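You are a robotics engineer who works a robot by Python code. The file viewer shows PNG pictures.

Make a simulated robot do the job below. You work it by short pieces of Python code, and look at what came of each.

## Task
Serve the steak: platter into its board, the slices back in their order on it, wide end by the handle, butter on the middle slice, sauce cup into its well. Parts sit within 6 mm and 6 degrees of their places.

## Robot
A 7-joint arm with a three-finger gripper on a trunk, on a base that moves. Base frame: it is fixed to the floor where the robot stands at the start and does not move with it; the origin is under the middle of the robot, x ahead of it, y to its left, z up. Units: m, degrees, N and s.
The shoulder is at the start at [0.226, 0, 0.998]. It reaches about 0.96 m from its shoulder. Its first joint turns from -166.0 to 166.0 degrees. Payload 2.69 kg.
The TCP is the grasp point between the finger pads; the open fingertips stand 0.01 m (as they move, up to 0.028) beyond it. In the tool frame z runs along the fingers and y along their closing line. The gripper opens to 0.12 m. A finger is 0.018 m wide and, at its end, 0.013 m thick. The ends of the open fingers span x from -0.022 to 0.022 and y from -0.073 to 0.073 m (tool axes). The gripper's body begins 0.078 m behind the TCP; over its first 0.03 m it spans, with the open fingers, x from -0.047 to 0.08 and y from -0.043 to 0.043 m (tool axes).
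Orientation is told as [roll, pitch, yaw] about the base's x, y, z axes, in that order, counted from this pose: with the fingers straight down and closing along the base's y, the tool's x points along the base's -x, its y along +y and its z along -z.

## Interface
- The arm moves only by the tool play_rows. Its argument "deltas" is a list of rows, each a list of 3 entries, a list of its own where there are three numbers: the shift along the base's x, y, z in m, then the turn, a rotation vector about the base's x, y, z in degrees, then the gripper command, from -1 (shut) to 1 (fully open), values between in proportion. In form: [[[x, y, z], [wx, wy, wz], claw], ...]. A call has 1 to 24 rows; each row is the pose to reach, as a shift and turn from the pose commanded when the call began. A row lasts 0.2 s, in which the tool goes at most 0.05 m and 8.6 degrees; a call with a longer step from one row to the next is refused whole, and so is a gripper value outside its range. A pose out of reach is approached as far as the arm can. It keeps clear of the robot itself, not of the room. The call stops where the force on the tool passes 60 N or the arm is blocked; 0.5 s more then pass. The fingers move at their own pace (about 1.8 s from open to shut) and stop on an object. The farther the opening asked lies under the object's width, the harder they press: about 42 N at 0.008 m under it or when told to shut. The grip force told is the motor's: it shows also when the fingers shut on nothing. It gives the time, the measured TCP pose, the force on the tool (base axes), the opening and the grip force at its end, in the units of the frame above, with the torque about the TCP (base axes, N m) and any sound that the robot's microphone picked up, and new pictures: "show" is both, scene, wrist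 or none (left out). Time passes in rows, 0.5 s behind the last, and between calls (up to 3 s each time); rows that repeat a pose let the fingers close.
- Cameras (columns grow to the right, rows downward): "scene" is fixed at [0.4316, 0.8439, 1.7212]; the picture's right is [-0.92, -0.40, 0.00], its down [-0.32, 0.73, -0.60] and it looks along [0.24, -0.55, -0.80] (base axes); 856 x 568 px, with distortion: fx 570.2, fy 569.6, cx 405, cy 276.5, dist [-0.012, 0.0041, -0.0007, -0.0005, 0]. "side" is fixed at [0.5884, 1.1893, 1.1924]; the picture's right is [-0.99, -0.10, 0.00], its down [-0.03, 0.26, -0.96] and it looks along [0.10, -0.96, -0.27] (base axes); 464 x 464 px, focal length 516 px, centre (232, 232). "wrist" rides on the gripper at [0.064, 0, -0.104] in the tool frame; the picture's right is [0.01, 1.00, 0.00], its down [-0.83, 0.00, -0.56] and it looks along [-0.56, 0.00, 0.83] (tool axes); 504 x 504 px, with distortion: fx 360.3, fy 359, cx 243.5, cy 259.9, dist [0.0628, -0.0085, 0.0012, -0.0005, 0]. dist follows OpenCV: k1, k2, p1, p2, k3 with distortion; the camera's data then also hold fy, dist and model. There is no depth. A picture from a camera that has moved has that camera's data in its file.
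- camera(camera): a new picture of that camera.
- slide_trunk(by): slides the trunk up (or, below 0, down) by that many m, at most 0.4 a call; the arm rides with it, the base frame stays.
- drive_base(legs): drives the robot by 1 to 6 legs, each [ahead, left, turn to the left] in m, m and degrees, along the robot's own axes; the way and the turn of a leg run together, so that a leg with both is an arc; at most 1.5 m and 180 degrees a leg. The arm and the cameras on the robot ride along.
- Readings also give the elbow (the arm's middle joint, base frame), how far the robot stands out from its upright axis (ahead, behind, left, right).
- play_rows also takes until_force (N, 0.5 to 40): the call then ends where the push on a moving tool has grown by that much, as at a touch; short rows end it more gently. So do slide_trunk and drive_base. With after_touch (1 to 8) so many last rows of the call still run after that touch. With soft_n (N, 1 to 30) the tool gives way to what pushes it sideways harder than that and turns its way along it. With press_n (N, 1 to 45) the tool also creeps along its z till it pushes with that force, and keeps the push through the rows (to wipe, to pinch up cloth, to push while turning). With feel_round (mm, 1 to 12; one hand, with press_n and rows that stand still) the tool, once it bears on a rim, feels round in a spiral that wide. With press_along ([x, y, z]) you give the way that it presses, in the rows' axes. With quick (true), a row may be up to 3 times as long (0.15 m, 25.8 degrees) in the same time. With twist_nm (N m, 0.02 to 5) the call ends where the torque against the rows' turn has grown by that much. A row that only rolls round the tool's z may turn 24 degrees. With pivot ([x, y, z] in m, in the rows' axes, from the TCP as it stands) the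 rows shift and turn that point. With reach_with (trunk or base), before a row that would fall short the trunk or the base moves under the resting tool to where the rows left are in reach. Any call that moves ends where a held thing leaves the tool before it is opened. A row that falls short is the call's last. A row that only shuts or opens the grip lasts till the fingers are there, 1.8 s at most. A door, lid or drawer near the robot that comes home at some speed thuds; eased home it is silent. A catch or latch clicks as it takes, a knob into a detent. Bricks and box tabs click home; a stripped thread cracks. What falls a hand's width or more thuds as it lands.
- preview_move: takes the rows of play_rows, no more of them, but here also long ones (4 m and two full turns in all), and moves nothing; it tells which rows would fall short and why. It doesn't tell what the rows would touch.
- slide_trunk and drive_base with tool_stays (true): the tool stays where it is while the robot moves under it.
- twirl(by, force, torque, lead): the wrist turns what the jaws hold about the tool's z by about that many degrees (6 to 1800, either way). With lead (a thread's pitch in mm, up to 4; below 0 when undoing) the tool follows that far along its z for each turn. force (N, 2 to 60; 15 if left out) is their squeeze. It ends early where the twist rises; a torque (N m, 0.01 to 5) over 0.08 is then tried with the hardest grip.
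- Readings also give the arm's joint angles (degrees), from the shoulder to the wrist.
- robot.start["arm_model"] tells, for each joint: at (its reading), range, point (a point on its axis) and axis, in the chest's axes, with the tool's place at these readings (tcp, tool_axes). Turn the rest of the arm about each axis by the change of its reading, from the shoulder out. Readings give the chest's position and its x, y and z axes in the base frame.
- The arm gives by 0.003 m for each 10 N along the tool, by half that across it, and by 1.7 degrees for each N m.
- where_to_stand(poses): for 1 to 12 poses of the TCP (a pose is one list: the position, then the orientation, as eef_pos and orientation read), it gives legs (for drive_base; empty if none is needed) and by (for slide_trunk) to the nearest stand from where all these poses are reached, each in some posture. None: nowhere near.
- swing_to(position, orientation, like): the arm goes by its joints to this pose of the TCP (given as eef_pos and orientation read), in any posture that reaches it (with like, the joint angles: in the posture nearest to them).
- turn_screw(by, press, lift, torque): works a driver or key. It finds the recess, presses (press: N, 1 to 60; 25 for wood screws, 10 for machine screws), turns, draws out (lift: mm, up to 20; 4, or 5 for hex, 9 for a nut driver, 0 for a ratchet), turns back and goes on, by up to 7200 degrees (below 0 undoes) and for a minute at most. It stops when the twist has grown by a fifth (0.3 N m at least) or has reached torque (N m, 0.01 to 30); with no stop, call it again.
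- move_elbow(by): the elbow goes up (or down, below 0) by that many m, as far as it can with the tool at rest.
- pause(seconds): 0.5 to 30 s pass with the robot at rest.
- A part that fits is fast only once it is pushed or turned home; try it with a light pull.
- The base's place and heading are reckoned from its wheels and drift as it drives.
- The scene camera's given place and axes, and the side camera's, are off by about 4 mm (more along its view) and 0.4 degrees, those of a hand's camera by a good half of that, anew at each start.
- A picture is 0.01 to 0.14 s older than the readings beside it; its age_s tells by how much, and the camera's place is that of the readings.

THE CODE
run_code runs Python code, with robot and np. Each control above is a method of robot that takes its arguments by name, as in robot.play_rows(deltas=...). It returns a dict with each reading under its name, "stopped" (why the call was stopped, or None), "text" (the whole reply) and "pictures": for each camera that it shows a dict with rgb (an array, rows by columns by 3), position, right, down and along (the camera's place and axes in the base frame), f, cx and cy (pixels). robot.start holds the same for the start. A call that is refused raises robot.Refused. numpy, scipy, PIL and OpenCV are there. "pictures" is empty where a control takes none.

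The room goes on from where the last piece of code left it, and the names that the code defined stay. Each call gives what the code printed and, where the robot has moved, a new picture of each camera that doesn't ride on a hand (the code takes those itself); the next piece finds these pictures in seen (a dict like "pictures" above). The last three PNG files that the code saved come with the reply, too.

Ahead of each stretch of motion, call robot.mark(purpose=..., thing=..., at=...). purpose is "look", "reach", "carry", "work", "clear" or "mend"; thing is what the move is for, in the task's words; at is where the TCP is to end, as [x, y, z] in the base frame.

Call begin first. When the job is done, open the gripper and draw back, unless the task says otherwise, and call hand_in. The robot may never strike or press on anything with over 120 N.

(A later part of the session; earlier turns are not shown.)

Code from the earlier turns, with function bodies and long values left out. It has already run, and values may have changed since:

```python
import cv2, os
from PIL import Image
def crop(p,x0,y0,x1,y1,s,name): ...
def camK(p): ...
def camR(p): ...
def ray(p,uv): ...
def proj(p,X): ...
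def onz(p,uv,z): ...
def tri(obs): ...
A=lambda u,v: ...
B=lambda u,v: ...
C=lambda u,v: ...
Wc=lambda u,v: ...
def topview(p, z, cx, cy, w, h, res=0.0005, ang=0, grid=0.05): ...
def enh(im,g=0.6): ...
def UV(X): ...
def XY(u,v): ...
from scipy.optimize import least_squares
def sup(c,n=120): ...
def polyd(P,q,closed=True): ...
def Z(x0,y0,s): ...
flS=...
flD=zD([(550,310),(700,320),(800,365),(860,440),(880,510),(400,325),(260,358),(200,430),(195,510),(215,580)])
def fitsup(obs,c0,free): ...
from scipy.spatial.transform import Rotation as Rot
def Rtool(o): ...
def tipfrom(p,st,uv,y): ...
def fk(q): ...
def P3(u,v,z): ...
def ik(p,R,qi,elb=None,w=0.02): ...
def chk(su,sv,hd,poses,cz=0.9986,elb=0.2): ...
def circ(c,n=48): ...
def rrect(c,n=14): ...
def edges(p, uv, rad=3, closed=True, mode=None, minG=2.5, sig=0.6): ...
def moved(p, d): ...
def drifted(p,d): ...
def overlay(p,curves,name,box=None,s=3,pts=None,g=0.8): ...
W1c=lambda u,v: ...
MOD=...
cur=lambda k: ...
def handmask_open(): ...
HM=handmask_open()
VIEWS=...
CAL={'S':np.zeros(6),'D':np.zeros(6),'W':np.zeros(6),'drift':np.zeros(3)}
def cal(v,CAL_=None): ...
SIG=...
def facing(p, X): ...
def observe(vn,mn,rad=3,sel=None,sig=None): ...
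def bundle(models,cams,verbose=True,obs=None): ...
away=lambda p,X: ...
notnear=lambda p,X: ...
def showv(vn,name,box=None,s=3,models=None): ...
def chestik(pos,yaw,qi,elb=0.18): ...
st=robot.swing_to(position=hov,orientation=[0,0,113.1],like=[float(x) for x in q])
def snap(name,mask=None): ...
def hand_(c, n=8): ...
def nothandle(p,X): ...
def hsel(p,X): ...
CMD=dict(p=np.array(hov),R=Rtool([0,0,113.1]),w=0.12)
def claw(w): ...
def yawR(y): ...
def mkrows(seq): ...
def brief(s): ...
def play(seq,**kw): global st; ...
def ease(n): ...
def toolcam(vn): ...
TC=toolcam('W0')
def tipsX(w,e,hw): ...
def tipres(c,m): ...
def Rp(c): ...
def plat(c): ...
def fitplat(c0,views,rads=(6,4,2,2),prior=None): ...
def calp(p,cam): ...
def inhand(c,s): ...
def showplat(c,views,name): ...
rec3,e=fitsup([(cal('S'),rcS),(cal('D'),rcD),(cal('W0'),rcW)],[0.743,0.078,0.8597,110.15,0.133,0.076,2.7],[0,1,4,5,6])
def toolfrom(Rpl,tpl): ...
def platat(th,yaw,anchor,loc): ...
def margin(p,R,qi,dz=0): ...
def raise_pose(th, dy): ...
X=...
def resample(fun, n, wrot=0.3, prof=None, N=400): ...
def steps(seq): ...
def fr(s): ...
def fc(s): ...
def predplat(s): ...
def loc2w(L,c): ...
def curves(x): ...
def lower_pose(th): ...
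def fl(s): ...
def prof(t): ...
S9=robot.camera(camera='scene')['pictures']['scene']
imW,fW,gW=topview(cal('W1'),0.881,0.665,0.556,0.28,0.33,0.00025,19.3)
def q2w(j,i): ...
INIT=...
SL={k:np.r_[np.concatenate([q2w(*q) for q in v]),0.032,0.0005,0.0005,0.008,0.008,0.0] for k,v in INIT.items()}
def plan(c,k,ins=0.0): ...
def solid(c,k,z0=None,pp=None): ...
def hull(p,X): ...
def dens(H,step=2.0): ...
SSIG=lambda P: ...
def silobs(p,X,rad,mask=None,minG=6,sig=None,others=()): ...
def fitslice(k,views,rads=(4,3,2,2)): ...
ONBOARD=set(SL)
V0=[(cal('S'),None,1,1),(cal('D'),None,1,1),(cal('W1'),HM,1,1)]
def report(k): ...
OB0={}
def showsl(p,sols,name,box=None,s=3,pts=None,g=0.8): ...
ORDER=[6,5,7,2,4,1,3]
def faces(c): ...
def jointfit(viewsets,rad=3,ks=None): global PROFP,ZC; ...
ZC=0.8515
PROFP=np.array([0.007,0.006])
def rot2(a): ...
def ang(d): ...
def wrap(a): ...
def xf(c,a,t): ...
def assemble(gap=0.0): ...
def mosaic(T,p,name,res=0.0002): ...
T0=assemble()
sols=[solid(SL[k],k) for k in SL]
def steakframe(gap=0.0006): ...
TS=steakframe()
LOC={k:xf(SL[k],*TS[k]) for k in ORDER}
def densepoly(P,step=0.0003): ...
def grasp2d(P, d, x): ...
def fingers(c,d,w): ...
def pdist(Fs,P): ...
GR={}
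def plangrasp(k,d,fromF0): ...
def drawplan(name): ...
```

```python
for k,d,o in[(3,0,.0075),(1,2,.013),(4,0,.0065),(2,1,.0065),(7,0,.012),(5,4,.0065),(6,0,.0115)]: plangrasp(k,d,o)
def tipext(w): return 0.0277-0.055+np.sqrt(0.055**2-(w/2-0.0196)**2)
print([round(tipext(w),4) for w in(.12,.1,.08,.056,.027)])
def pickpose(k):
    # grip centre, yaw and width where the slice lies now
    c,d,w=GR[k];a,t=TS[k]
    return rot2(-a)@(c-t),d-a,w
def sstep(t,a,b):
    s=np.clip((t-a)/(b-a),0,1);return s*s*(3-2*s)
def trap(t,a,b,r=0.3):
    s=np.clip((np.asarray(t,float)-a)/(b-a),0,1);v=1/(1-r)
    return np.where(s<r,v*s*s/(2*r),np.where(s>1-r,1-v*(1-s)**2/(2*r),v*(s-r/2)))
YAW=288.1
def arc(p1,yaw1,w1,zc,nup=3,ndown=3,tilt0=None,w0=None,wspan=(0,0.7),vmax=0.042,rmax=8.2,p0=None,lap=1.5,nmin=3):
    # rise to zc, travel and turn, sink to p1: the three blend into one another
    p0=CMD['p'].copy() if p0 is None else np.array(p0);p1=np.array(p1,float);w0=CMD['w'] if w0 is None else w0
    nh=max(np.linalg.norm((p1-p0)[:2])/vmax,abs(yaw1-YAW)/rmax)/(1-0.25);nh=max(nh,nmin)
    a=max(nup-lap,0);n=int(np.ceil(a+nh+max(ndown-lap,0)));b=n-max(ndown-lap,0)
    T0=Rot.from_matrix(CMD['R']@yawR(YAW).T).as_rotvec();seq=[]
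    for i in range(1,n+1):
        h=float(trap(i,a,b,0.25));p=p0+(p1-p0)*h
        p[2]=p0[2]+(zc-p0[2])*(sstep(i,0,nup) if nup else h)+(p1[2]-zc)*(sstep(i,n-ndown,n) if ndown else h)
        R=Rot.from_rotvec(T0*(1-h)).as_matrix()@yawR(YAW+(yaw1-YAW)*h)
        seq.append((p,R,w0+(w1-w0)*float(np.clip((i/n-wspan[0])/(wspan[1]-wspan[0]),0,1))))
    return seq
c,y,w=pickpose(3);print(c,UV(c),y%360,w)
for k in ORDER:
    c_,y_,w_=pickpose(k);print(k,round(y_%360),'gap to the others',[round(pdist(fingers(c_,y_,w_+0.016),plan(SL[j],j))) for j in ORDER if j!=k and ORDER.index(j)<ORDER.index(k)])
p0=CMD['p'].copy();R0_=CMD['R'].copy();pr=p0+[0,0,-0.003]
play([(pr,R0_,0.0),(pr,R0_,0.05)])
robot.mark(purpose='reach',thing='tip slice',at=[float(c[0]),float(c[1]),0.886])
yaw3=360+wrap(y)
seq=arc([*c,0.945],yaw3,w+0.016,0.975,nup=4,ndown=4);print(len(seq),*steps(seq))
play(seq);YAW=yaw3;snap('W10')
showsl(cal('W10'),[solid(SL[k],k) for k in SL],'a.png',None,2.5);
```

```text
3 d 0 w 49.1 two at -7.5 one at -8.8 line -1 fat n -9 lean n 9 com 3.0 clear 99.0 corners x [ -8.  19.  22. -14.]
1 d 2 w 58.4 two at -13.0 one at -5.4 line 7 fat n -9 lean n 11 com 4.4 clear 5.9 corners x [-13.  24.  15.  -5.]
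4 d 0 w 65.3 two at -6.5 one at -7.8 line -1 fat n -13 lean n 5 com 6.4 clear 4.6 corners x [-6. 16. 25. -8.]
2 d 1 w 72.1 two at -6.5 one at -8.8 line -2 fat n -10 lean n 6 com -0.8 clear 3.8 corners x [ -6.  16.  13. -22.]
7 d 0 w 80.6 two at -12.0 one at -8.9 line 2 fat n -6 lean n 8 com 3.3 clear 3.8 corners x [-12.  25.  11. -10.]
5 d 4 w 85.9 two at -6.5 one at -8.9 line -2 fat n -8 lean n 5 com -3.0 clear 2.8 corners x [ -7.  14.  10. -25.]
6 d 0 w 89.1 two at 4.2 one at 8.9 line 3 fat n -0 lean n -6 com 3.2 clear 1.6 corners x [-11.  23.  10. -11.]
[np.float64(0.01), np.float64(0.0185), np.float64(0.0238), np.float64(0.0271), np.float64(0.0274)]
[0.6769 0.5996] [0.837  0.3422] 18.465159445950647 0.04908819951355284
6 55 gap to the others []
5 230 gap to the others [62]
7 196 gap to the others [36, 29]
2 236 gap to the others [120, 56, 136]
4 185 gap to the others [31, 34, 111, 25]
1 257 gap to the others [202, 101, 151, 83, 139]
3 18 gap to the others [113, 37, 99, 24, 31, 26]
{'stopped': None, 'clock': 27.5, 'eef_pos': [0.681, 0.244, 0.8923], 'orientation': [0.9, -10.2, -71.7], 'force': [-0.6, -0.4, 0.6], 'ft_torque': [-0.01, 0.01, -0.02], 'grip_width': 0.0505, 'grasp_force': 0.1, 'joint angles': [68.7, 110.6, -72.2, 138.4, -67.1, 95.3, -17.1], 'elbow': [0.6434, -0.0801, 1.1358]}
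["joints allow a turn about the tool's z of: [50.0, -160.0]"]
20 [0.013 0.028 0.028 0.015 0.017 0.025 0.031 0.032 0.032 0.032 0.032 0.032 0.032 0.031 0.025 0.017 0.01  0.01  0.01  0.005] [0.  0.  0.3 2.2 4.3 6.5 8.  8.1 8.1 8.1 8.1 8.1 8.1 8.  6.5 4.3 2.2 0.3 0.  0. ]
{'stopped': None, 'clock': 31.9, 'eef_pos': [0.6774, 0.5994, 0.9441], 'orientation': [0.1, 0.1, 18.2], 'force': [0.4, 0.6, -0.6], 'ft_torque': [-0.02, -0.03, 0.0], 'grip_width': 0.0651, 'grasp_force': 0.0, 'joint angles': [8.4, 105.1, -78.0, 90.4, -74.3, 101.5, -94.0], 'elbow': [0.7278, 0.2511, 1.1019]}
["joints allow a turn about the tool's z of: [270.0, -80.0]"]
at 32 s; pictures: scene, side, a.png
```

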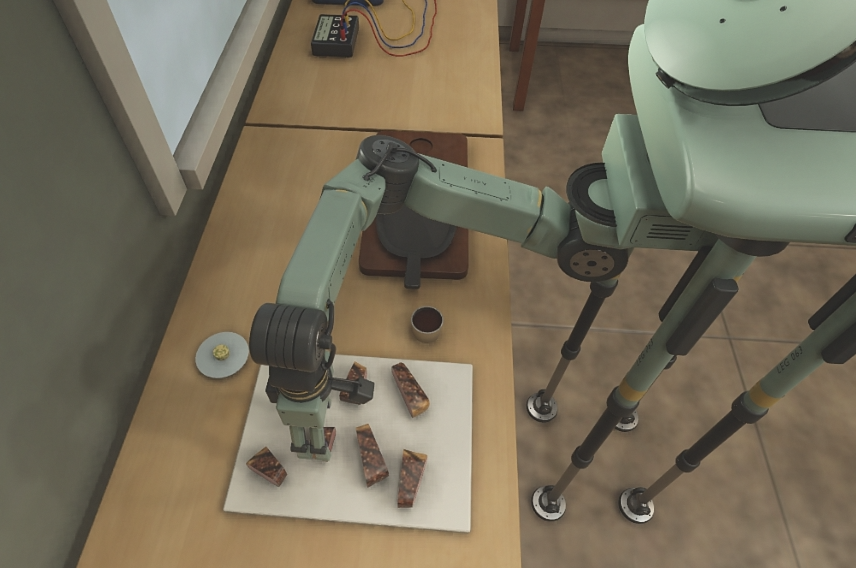

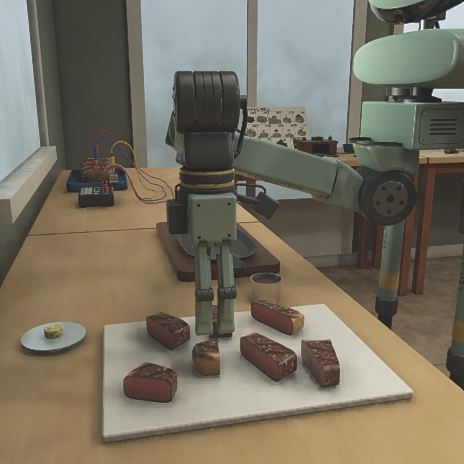

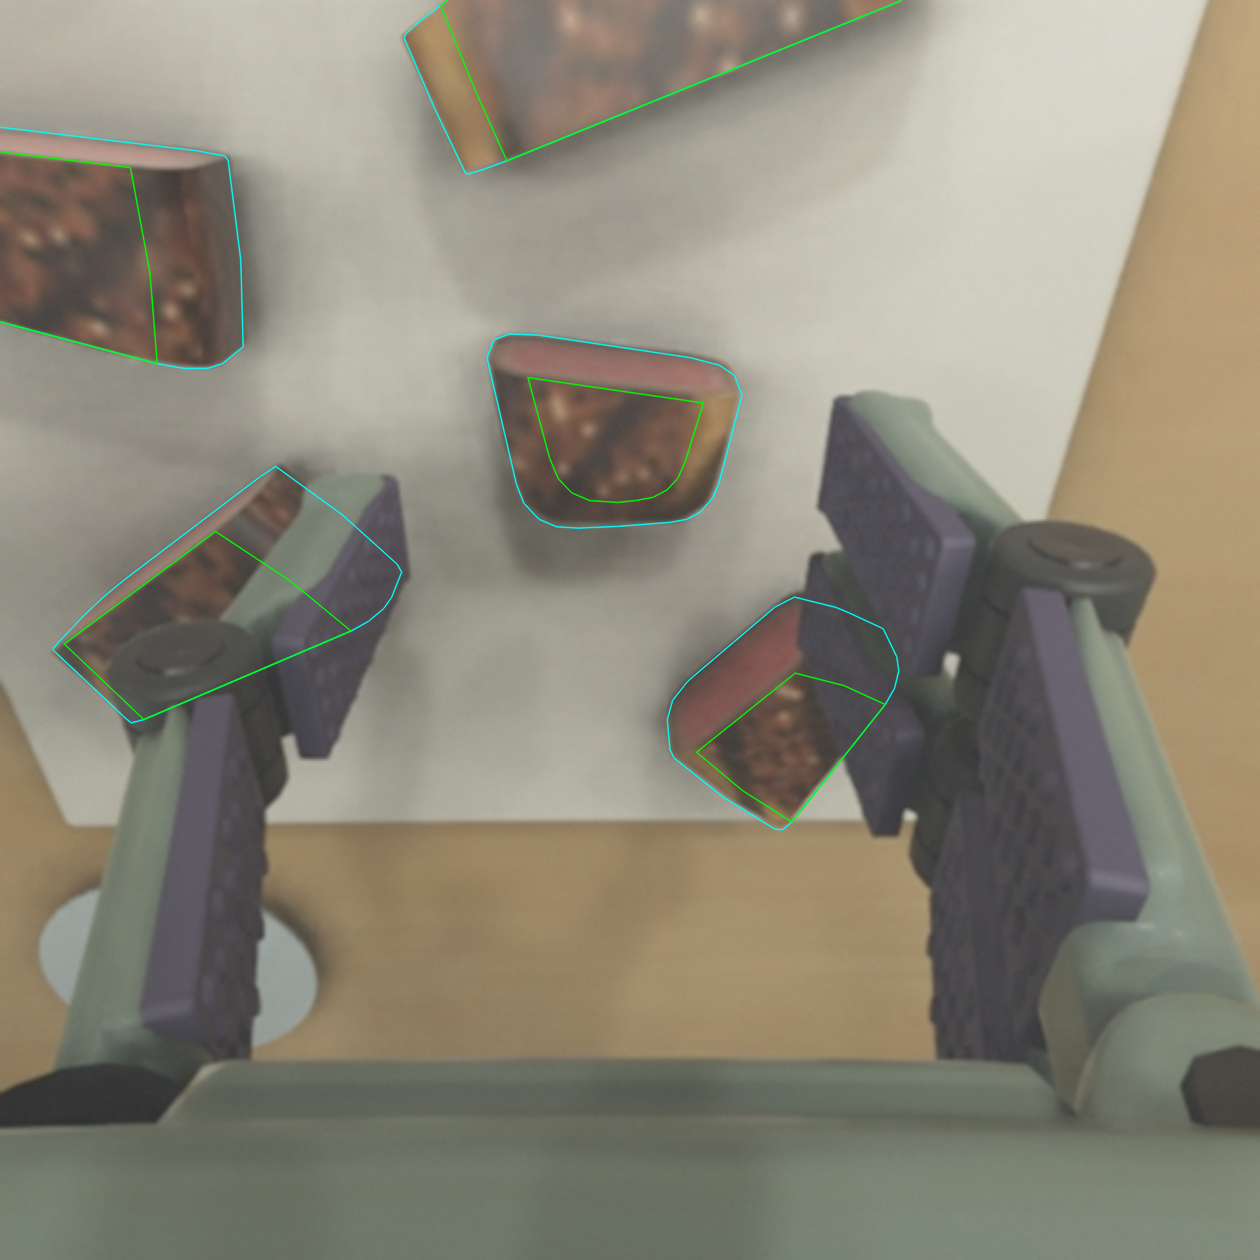

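```python
import itertools
def handmask(w,dil=5):
    p=moved(TC,CAL['W']);e=tipext(w);m=np.zeros((504,504),np.uint8)
    def add(P):
        P=np.array(P,float);cz=(P-p['position'])@p['along'];P=P[cz>0.012]
        c=(P-p['position'])@camR(p);n=c[:,:2]/c[:,2:];r2=np.minimum((n*n).sum(1,keepdims=True),1.2)
        uv=n*(1+0.0628*r2-0.0085*r2*r2)*[p['f'],p['fy']]+[p['cx'],p['cy']]
        cv2.fillConvexPoly(m,cv2.convexHull(np.round(uv).astype(np.int32)),1)
    for xc,sg in((0,-1),(.013,1),(-.013,1)):
        xs=(xc-.0092,xc+.0092)
        add([(x,sg*y,z) for x in xs for y,z in((w/2,e),(w/2+.013,e),(w/2,e-.043),(w/2+.017,e-.043))])
        t=np.linspace(0,2*np.pi,12);ky,kz=w/2+.0135,e-.049
        add([(x,sg*(ky+.0085*np.cos(a)),kz+.0085*np.sin(a)) for x in(xc-.012,xc+.012) for a in t])
        add([(x,sg*y,z) for x in xs for y,z in((ky-.011,kz),(ky+.006,kz),(.021,-.075),(.042,-.078))])
    m[420:]=1;m[395:,420:]=1
    return cv2.dilate(m,cv2.getStructuringElement(cv2.MORPH_ELLIPSE,(2*dil+1,)*2))>0
m=handmask(0.0651);VIEWS['W10']['mask']=m
im=enh(VIEWS['W10']['p']['rgb']).copy();im[m^cv2.erode(m.astype(np.uint8),np.ones((3,3))).astype(bool)]=(255,0,0)
old={k:SL[k].copy() for k in SL}
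jointfit(V0+[(cal('W10'),m,2,0.7)],2)
for k in ORDER: report(k)
TS=steakframe();LOC={k:xf(SL[k],*TS[k]) for k in ORDER}
GP={3:(0,.0075),1:(2,.013),4:(0,.0065),2:(1,.0065),7:(0,.012),5:(4,.0065),6:(0,.0115)}
for k in GP: plangrasp(k,*GP[k])
c,y,w=pickpose(3);yaw3=360+wrap(y);print(c,yaw3,w)
pg=np.array([*c,ZC+0.007+tipext(w)]);p0=CMD['p'].copy()
play([(p0+(pg-p0)*s,yaw3,w+0.016) for s in ease(4)]+[(pg,yaw3,w-0.0055)]*2);YAW=yaw3
snap('G3',handmask(st['grip_width']))
im2=showsl(cal('G3'),[solid(SL[3],3)],None,None,2)
Image.fromarray(np.hstack([cv2.resize(im,None,fx=2,fy=2),im2])).resize((1600,800)).save('a.png')
```

```text
med 0.15921793185519145 ZC 0.8511598008756095 [0.0086 0.0082]
6 face0 87.2 face1 90.0 fat 34.3 lean 20.3 wedge -9.0 h 29.3 taper -5.6 [ 0.5  0.5 11.2  3.8  0.3] ctr [0.7138 0.2398]
5 face0 88.6 face1 80.9 fat 20.0 lean 35.7 wedge 10.1 h 29.7 taper 12.4 [-0.   1.   9.9  9.9  0.5] ctr [0.7655 0.3507]
7 face0 80.8 face1 75.0 fat 37.1 lean 20.8 wedge -12.4 h 29.1 taper 14.6 [0.5 0.6 9.9 9.9 0.5] ctr [0.7021 0.3855]
2 face0 74.2 face1 65.1 fat 22.5 lean 35.5 wedge 10.0 h 29.3 taper 15.8 [0.  1.  9.1 9.1 0.5] ctr [0.8805 0.2482]
4 face0 65.4 face1 58.2 fat 22.8 lean 33.8 wedge 11.1 h 29.1 taper 17.9 [0.1 0.7 9.3 9.3 0.5] ctr [0.8015 0.2383]
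1 face0 58.8 face1 48.6 fat 37.4 lean 21.8 wedge -16.8 h 29.4 taper 20.6 [0.7 1.1 8.2 8.2 0.5] ctr [0.9116 0.3836]
3 face0 50.0 face1 39.8 fat 27.9 lean 34.8 wedge 8.3 h 30.2 taper 18.1 [ 0.5  0.5  8.  10.7 -0. ] ctr [0.8411 0.3417]
axis 8.784371838366667 length 0.20444067118237144 mid dev [ 0.5 -1.  -1.1  0.9  0.9  0.2  0.   0.4  0.4 -0.7 -0.6  0.  -0.1  0.2]
3 d 0 w 49.0 two at -7.5 one at -9.0 line -2 fat n -10 lean n 8 com 3.5 clear 99.0 corners x [ -8.  20.  21. -13.]
1 d 2 w 58.2 two at -13.0 one at -4.8 line 8 fat n -8 lean n 12 com 4.9 clear 5.6 corners x [-13.  24.  17.  -5.]
4 d 0 w 65.4 two at -6.5 one at -7.7 line -1 fat n -13 lean n 5 com 6.5 clear 4.7 corners x [-6. 16. 26. -8.]
2 d 1 w 72.0 two at -6.5 one at -8.9 line -2 fat n -10 lean n 6 com -0.8 clear 3.8 corners x [ -6.  16.  13. -22.]
7 d 0 w 80.7 two at -12.0 one at -9.0 line 2 fat n -7 lean n 8 com 3.1 clear 3.7 corners x [-12.  25.  10. -10.]
5 d 4 w 86.0 two at -6.5 one at -8.9 line -2 fat n -8 lean n 5 com -3.3 clear 2.7 corners x [ -6.  13.   9. -26.]
6 d 0 w 89.2 two at 4.2 one at 8.9 line 3 fat n -1 lean n -7 com 2.9 clear 0.9 corners x [-11.  23.   9. -11.]
[0.6761 0.599 ] 378.82956554124956 0.04895767092344066
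{'stopped': None, 'clock': 34.3, 'eef_pos': [0.6762, 0.5981, 0.8859], 'orientation': [-0.1, 0.2, 18.8], 'force': [-0.9, 0.5, 0.2], 'ft_torque': [0.0, -0.01, 0.01], 'grip_width': 0.0499, 'grasp_force': 27.0, 'joint angles': [9.5, 100.8, -82.0, 94.6, -78.3, 97.0, -93.1], 'elbow': [0.7407, 0.2446, 1.0707]}
['mean force: [0.17, -0.1, 0.04]', "joints allow a turn about the tool's z of: [270.0, -80.0]"]
at 34 s; pictures: scene, side, a.png
```

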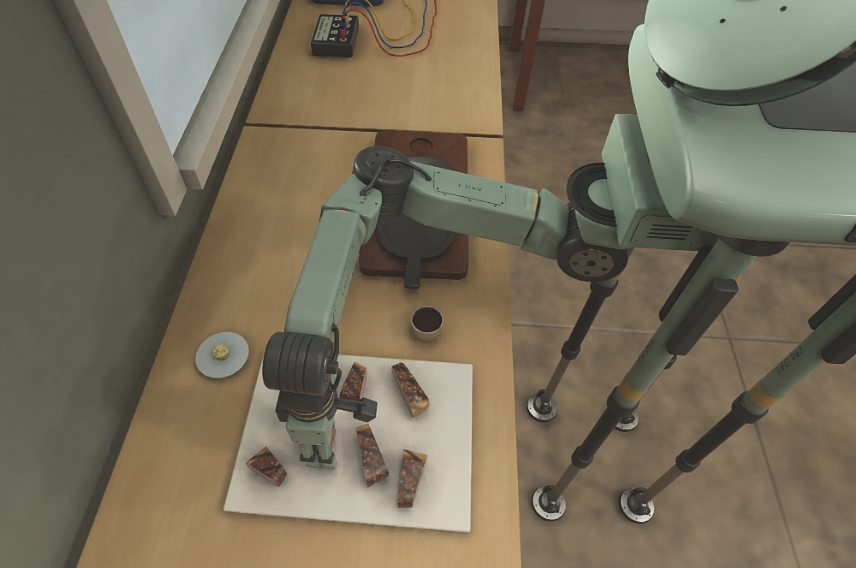

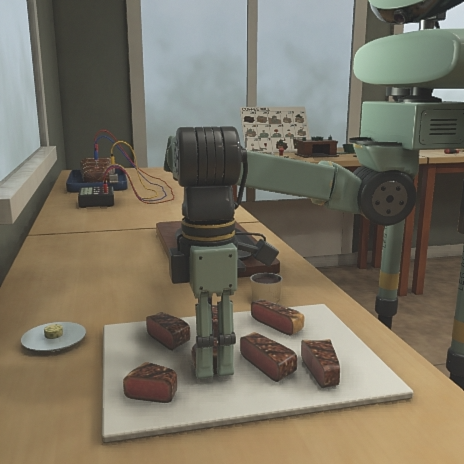

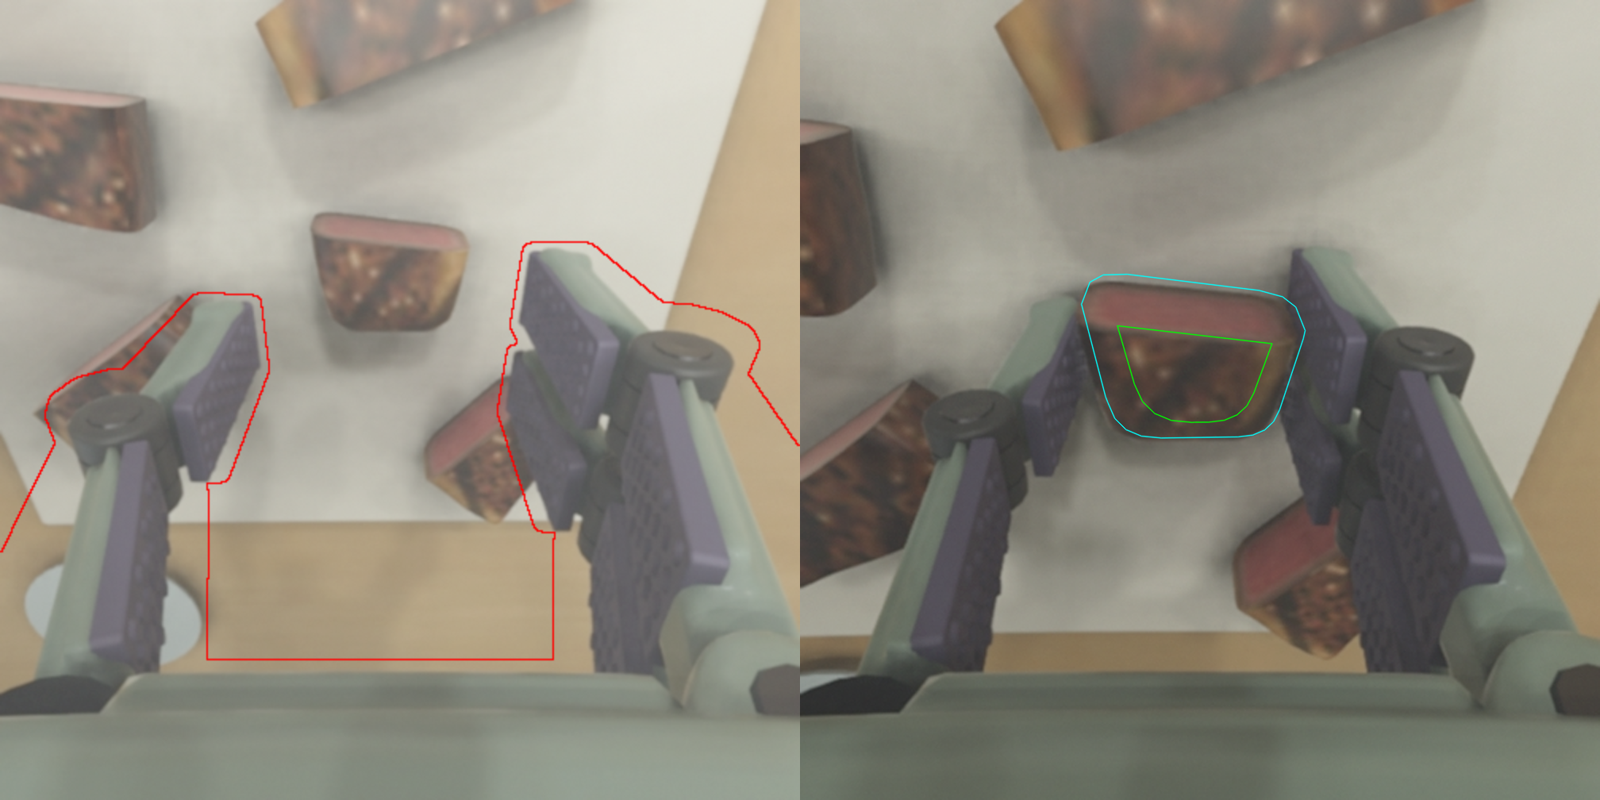

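```python
def gcam(vn):
    p=dict(VIEWS[vn]['p']);t=moved(TC,CAL['W']);M=np.diag([-1.,1,-1])
    for k in('position','right','down','along'):p[k]=M@t[k]
    return p
RSIG=lambda P:P[...,2]-P[...,0]+0.35*P[...,1]
def fitpose(c,k,z0,views,rads=(7,4,3),pri=(0.004,0.004,5,0.0005),others=(),sig=None,minG=2.5):
    # rigid 2D fit (and a little z) of the slice c in the given views [(camera,mask,scale,weight)]
    ctr=c[:8].reshape(4,2).mean(0);x=np.zeros(4)
    mk=lambda x:xf(c,x[2],ctr-rot2(x[2])@ctr+x[:2])
    for rad in rads:
        ob=[(p,silobs(p,solid(mk(x),k,z0+x[3]),max(rad*sc,1.5),m,minG=minG,sig=sig or RSIG,others=others),wt) for p,m,sc,wt in views]
        f=lambda x:np.concatenate([polyd(hull(p,solid(mk(x),k,z0+x[3])),e)*wt for p,e,wt in ob if len(e)]+[x/np.array(pri)*0.7])
        r=least_squares(f,x,x_scale=[.001,.001,1,.001],loss='cauchy',f_scale=0.7);x=r.x
    print('slice',k,'shift mm',np.round(x[[0,1,3]]*1000,1),'turn',round(x[2],1),'med px',round(np.median(np.abs(r.fun)),2),[len(o[1]) for o in ob])
    return mk(x),z0+x[3],ob
def toG(c,s): 
    y=s['orientation'][2];return xf(c,-y,-rot2(-y)@np.array(s['eef_pos'][:2]))
def fromG(c,s): return xf(c,s['orientation'][2],np.array(s['eef_pos'][:2]))
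def relpose(a,b):
    # turn and shift that take slice a onto slice b
    A_,B_=a[:8].reshape(4,2),b[:8].reshape(4,2);ca,cb=A_.mean(0),B_.mean(0);H=(A_-ca).T@(B_-cb)
    an=np.degrees(np.arctan2(H[0,1]-H[1,0],H[0,0]+H[1,1]));return an,cb-rot2(an)@ca
HELD={}
def measure_held(k,vn,first=True):
    s=VIEWS[vn]['st']
    c0,z0=(toG(SL[k],s),ZC-s['eef_pos'][2]) if first else HELD[k]
    m=np.zeros((504,504),bool);m[420:]=1
    c,z,ob=fitpose(c0,k,z0,[(gcam(vn),m,1,1)],pri=(0.004,0.004,5,0.0003));HELD[k]=(c,z)
    return showsl(gcam(vn),[solid(c,k,z)],None,(90,110,400,360),3,ob[0][1],0.65)
im=measure_held(3,'G3');Image.fromarray(im).save('a.png')
# platter in the fixed pictures
def armmask(p,s,rad=0.062):
    m=np.zeros(p['rgb'].shape[:2],np.uint8);q,_=np.array(s['joint angles']),0
    a,R,pts=fk(q);Rb=np.array(s['chest axes']).T;P=np.vstack([pts[1:],a])@Rb.T+s['chest position']
    for i in range(len(P)-1):
        for t in np.linspace(0,1,12):
            X=P[i]+(P[i+1]-P[i])*t;d=(X-p['position'])@p['along'];u=proj(p,X)[0]
            cv2.circle(m,(int(u[0]),int(u[1])),int(rad*p['f']/d),1,-1)
    return m>0
SIG['rim']=lambda P:P[...,0]-P[...,2]+0.1*P[...,0]
RIM_L=sup([0,0,0.0172,0,0.1436,0.0818,2.77])
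Sa,Da=calp(robot.camera(camera='scene')['pictures']['scene'],'S'),calp(robot.camera(camera='side')['pictures']['side'],'D')
cP,ob=fitplat([*rec3[:2],0.854,290.15,0,0],[(Sa,armmask(Sa,st),['rim','hdl']),(calp(S9,'S'),armmask(calp(S9,'S'),VIEWS['W9']['st']),['rim'])],rads=(3,2,2),prior=lambda x:np.array([(x[2]-0.854)/0.0005,x[4]/0.1,x[5]/0.1]))
showplat(cP,[(Sa,4),(Da,4)],'b.png')
PL=np.array([*rec3[:2],290.15]);ZP=0.854+0.005
def target(k,PL_=None):
    P_=PL if PL_ is None else PL_;return xf(LOC[k],P_[2],P_[:2])
def placepose(k,tg=None):
    a,t=relpose(HELD[k][0],target(k) if tg is None else tg);return t,a%360
t,a=placepose(3);zpl=ZP-HELD[3][1];print(t,a,zpl)
robot.mark(purpose='carry',thing='tip slice',at=[float(t[0]),float(t[1]),float(zpl)])
seq=arc([*t,zpl+0.022],a,CMD['w'],0.95,nup=4,ndown=4);print(len(seq),*steps(seq))
play(seq);YAW=a;snap('H3',handmask(st['grip_width']))
X=plat(cP);overlay(cal('H3'),[X[:len(RIM_L)],cur('well'),cur('bd'),sup([*PL[:2],ZP,PL[2],0.125,0.0685,2.7])],'c.png',None,2.2,g=0.65);
```

```text
slice 3 shift mm [ 0.7 -0.4 -0.6] turn 1.5 med px 0.22 [98]
platter [  0.7403   0.0807   0.854  289.8595  -0.0005  -0.0007] [ 0.7254 -0.1685] med 0.10124336369756459 [7, 2, 19]
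[0.7687 0.0069] 288.6645531802441 0.8943860345304137
25 [0.01  0.022 0.022 0.013 0.016 0.024 0.032 0.039 0.04  0.04  0.04  0.04  0.04  0.04  0.04  0.04  0.04  0.039 0.032 0.024 0.016 0.01  0.012 0.012
 0.005] [0.  0.  0.2 1.2 2.4 3.6 4.8 5.9 6.  6.  6.  6.  6.  6.  6.  6.  6.  5.9 4.8 3.6 2.4 1.2 0.2 0.  0. ]
Traceback (most recent call last):
  File "code33", line 54, in <module>
    play(seq);YAW=a;snap('H3',handmask(st['grip_width']))
    ~~~~^^^^^
  File "code14", line 18, in play
    st=robot.play_rows(deltas=mkrows(seq),**kw)
Refused: the rows must be a list of 1 to 24 entries
at 34 s; pictures: a.png, b.png
```

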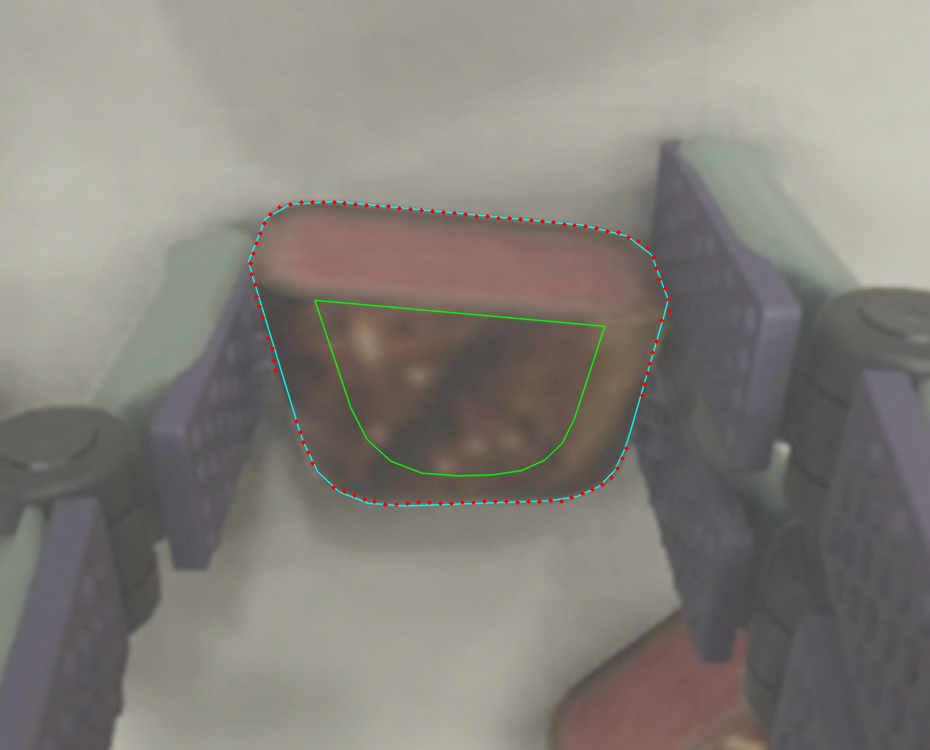

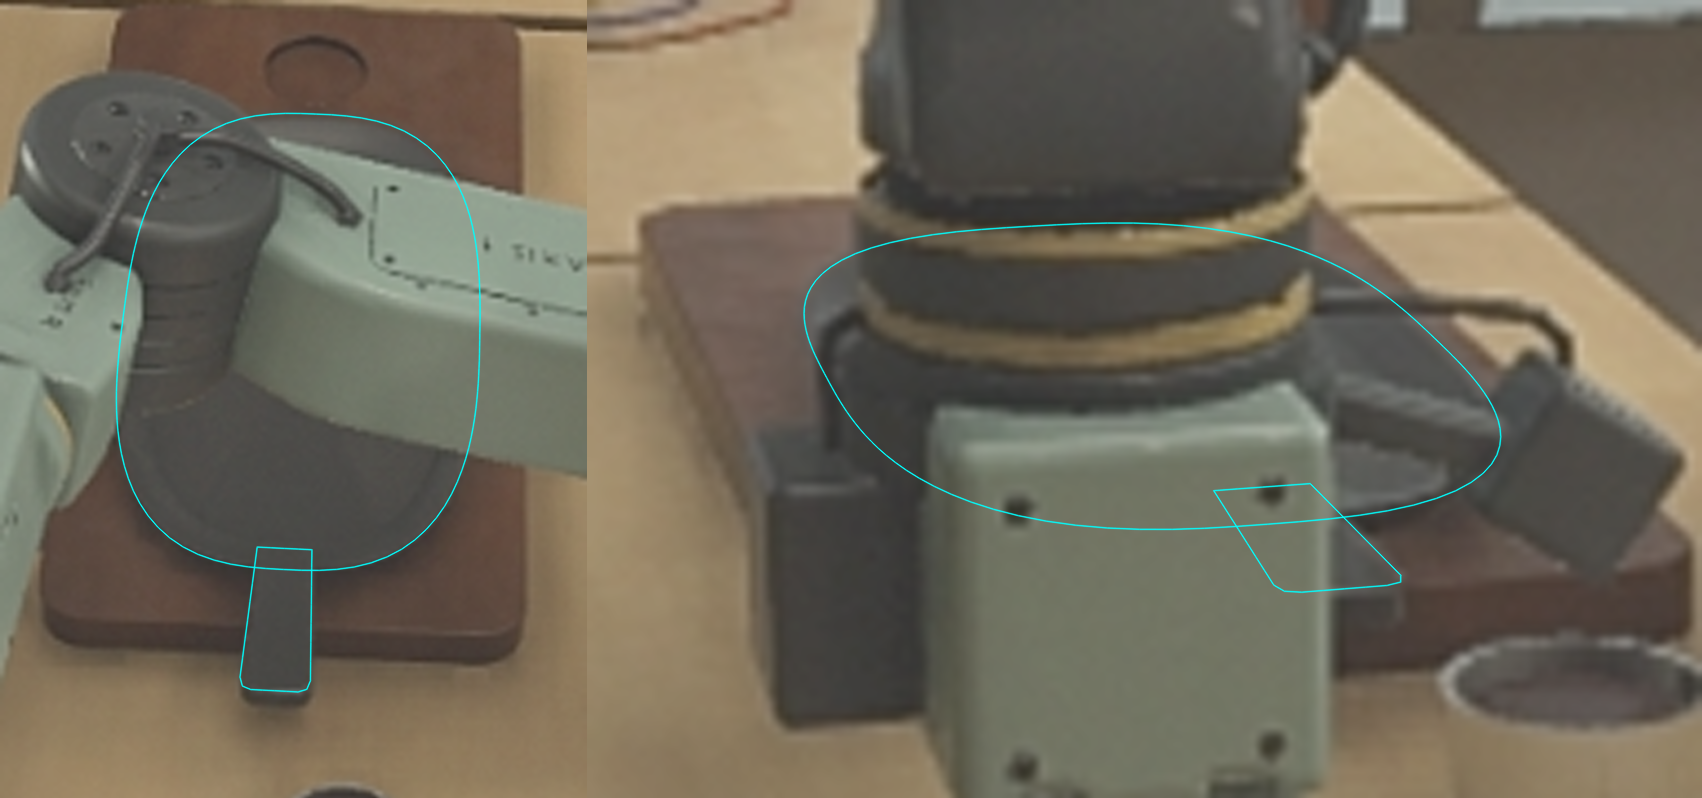

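```python
seq=arc([*t,zpl+0.022],a,CMD['w'],0.95,nup=4,ndown=4,vmax=0.047);print(len(seq),*steps(seq))
play(seq);YAW=a;snap('H3',handmask(st['grip_width']))
X=plat(cP);overlay(cal('H3'),[X[:len(RIM_L)],cur('well'),cur('bd'),sup([*PL[:2],ZP,PL[2],0.125,0.0685,2.7])],'c.png',None,2.2,g=0.65);
```

```text
23 [0.01  0.022 0.022 0.014 0.02  0.03  0.039 0.044 0.044 0.044 0.044 0.044 0.044 0.044 0.044 0.044 0.039 0.03  0.02  0.011 0.012 0.012 0.005] [0.  0.  0.2 1.5 3.  4.5 5.9 6.7 6.7 6.7 6.7 6.7 6.7 6.7 6.7 6.7 5.9 4.5 3.  1.5 0.2 0.  0. ]
{'stopped': None, 'clock': 39.5, 'eef_pos': [0.7679, 0.0059, 0.9164], 'orientation': [0.0, -0.2, -71.1], 'force': [0.3, -0.5, -1.0], 'ft_torque': [0.03, 0.01, 0.01], 'grip_width': 0.0499, 'grasp_force': 26.9, 'joint angles': [103.0, 103.4, -72.9, 119.0, -70.1, 98.0, -70.4], 'elbow': [0.4658, -0.1895, 1.0933]}
["joints allow a turn about the tool's z of: [60.0, -100.0]"]
at 40 s; pictures: scene, side, c.png
```

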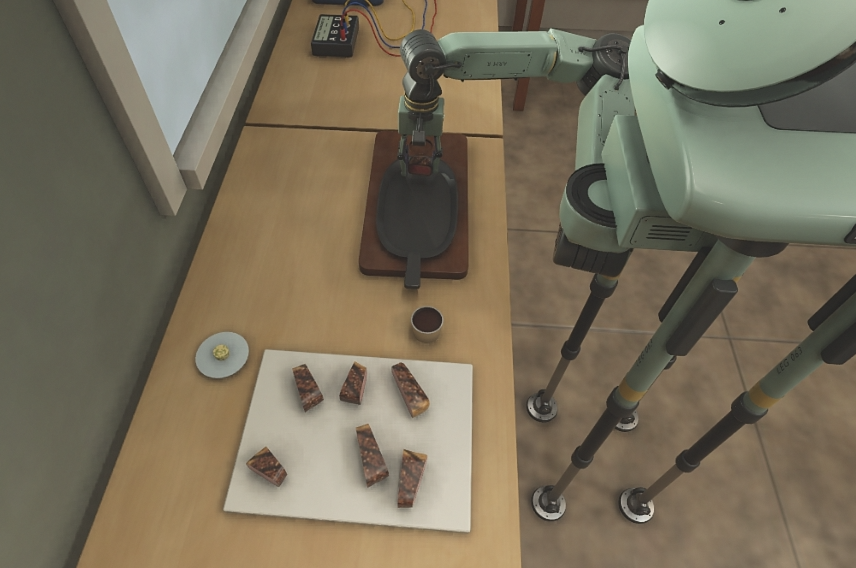

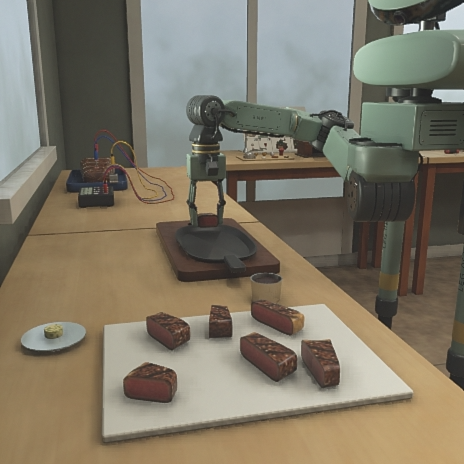

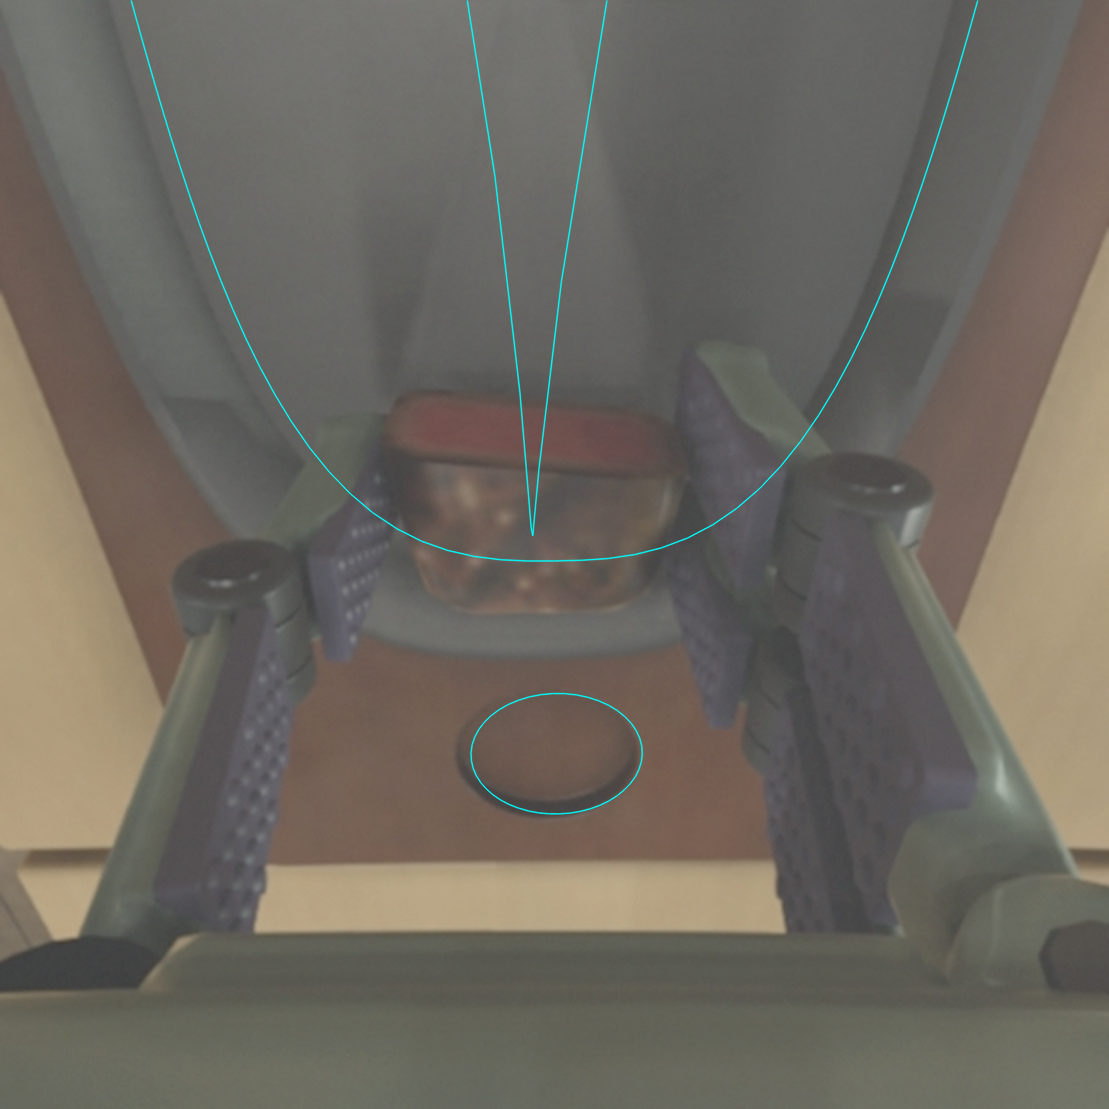

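```python
_proj=proj
def proj(p,X):
    # same model, but tamed far outside the picture
    X=np.array(X,float).reshape(-1,3);c=(X-p['position'])@camR(p);K,d=camK(p)
    n=c[:,:2]/np.maximum(c[:,2:],1e-3);x,y=n.T;r2=np.minimum(x*x+y*y,1.6);k=1+d[0]*r2+d[1]*r2*r2
    far=(x*x+y*y)>1.6;xt=np.where(far,0,2*d[2]*x*y+d[3]*(r2+2*x*x));yt=np.where(far,0,d[2]*(r2+2*y*y)+2*d[3]*x*y)
    return np.clip(np.c_[(x*k+xt)*K[0,0]+K[0,2],(y*k+yt)*K[1,1]+K[1,2]],-4000,4000)
SH,DH=calp(seen['scene'],'S'),calp(seen['side'],'D');WH=cal('H3')
cP,ob=fitplat([0.7403,0.0807,0.854,290,0,0],[(SH,armmask(SH,st,0.045),['rim','hdl']),(DH,armmask(DH,st,0.045),['rim']),(WH,VIEWS['H3']['mask'],['rim'])],rads=(4,3,2,2))
showplat(cP,[(SH,4),(DH,4)],'a.png')
z22=Z(0,0,2.2)
flW=z22([(88,10),(130,130),(180,270),(235,380),(955,10),(920,140),(880,260),(840,355)])
for z in(0.857,0.859,0.861,0.863):
    L=(onz(WH,flW,z)-cP[:3])@Rp(cP);print(z,np.round(L[:,:2].T*1000,1))
X=plat(cP);overlay(WH,[X[:len(RIM_L)],cur('bd'),sup([*cP[:2],ZP,cP[3],0.125,0.0685,2.7])],'b.png',None,2.2,ob[-1][2],g=0.65);
flo2,e=fitsup([(cal('S'),flS),(cal('D'),flD),(cal('W2'),np.array([W1c(*q) for q in[(750,640),(800,700),(818,790),(812,900),(790,1010),(760,1050),(410,700),(400,800),(412,930),(440,1020)]]))],[*MOD['rim'][1][:2],0.843,MOD['rim'][1][3],0.125,0.068,2.7],[2,4,5,6]);print('floor on the table',flo2,e,'rim z',MOD['rim'][1][2])
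```

```text
platter [  0.7376   0.0864   0.8576 291.089   -2.0334  -4.9022] [ 0.7246 -0.1623] med 0.19572305132885054 [96, 2, 56, 6]
0.857 [[ 20.5  37.3  60.8  83.1  24.4  42.8  62.9  81.5]
 [-74.5 -73.5 -71.7 -66.6  67.5  66.8  64.4  60.5]]
0.859 [[ 20.6  37.2  60.4  82.4  24.5  42.7  62.5  80.8]
 [-73.8 -72.8 -71.  -66.   66.5  65.8  63.5  59.6]]
0.861 [[ 20.7  37.1  60.1  81.8  24.6  42.5  62.1  80.2]
 [-73.1 -72.1 -70.3 -65.4  65.5  64.8  62.5  58.6]]
0.863 [[ 20.9  37.   59.7  81.1  24.6  42.3  61.7  79.6]
 [-72.4 -71.4 -69.7 -64.8  64.5  63.8  61.5  57.7]]
floor on the table [  0.9531   0.1828   0.8458 113.289    0.121    0.068    2.7861] 0.8850047419632862 rim z 0.8548354438171062
at 40 s; pictures: a.png, b.png
```

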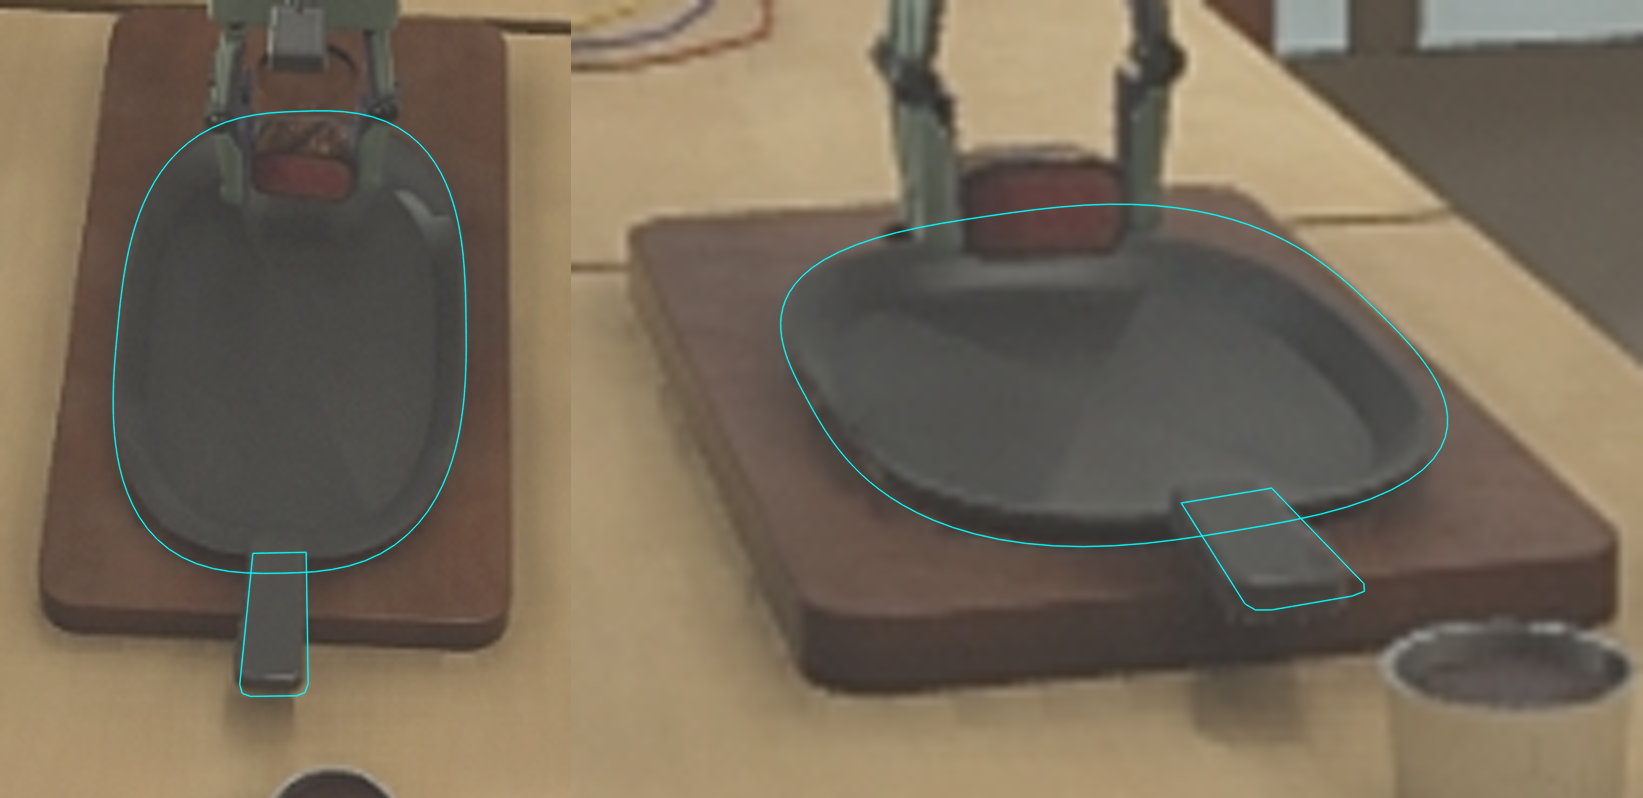

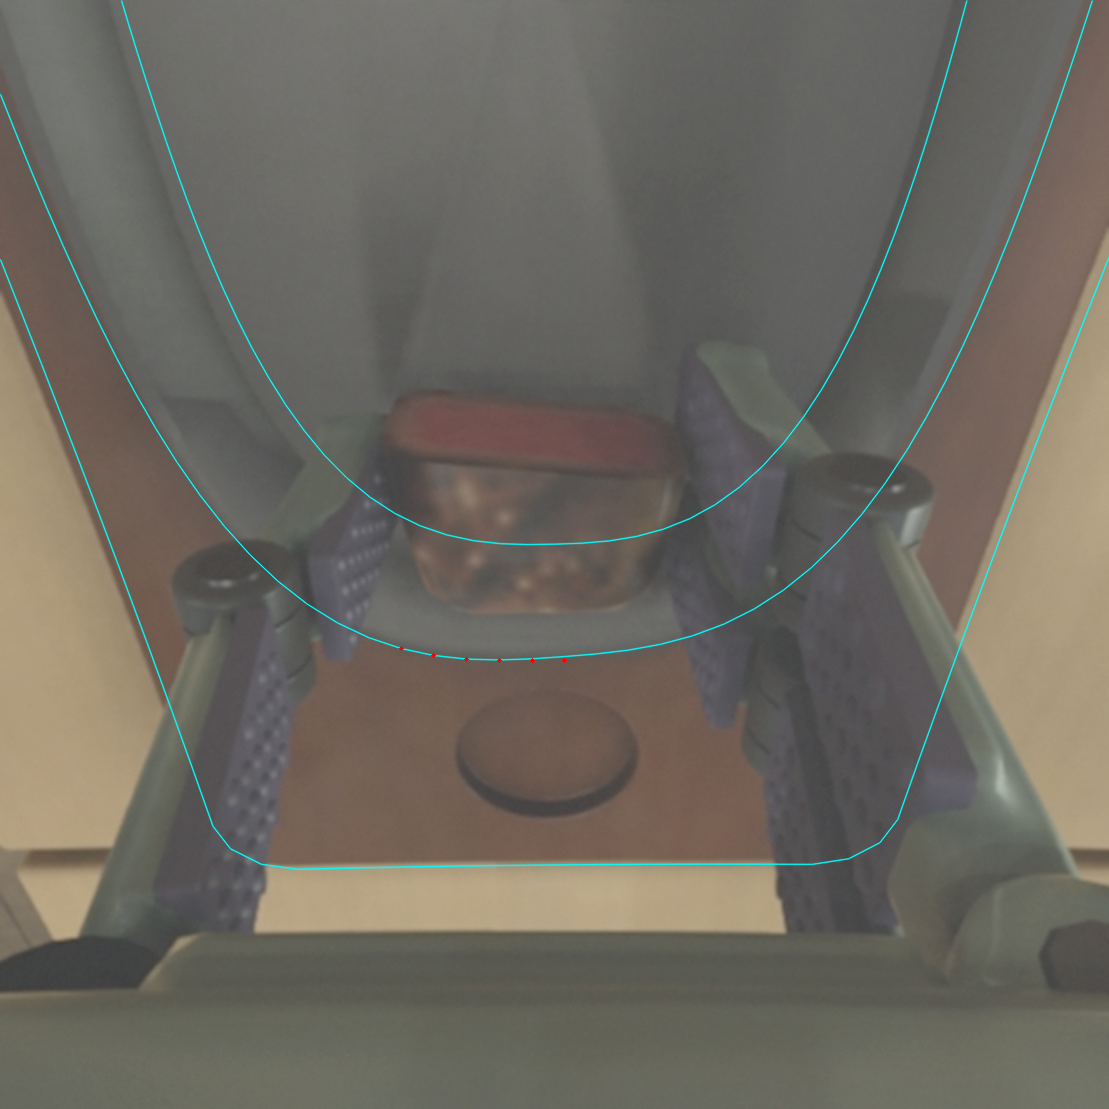

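```python
def stretch(im,lo=30,hi=140): return (np.clip((im.astype(float)-lo)/(hi-lo),0,1)**0.8*255).astype(np.uint8)
crop(stretch(SH['rgb']),350,140,480,300,7,'a.png');crop(stretch(DH['rgb']),150,205,290,290,10,'b.png');crop(stretch(WH['rgb'],40,130),0,0,504,420,2.5,'c.png')
```

```text
at 40 s; pictures: a.png, b.png, c.png
```

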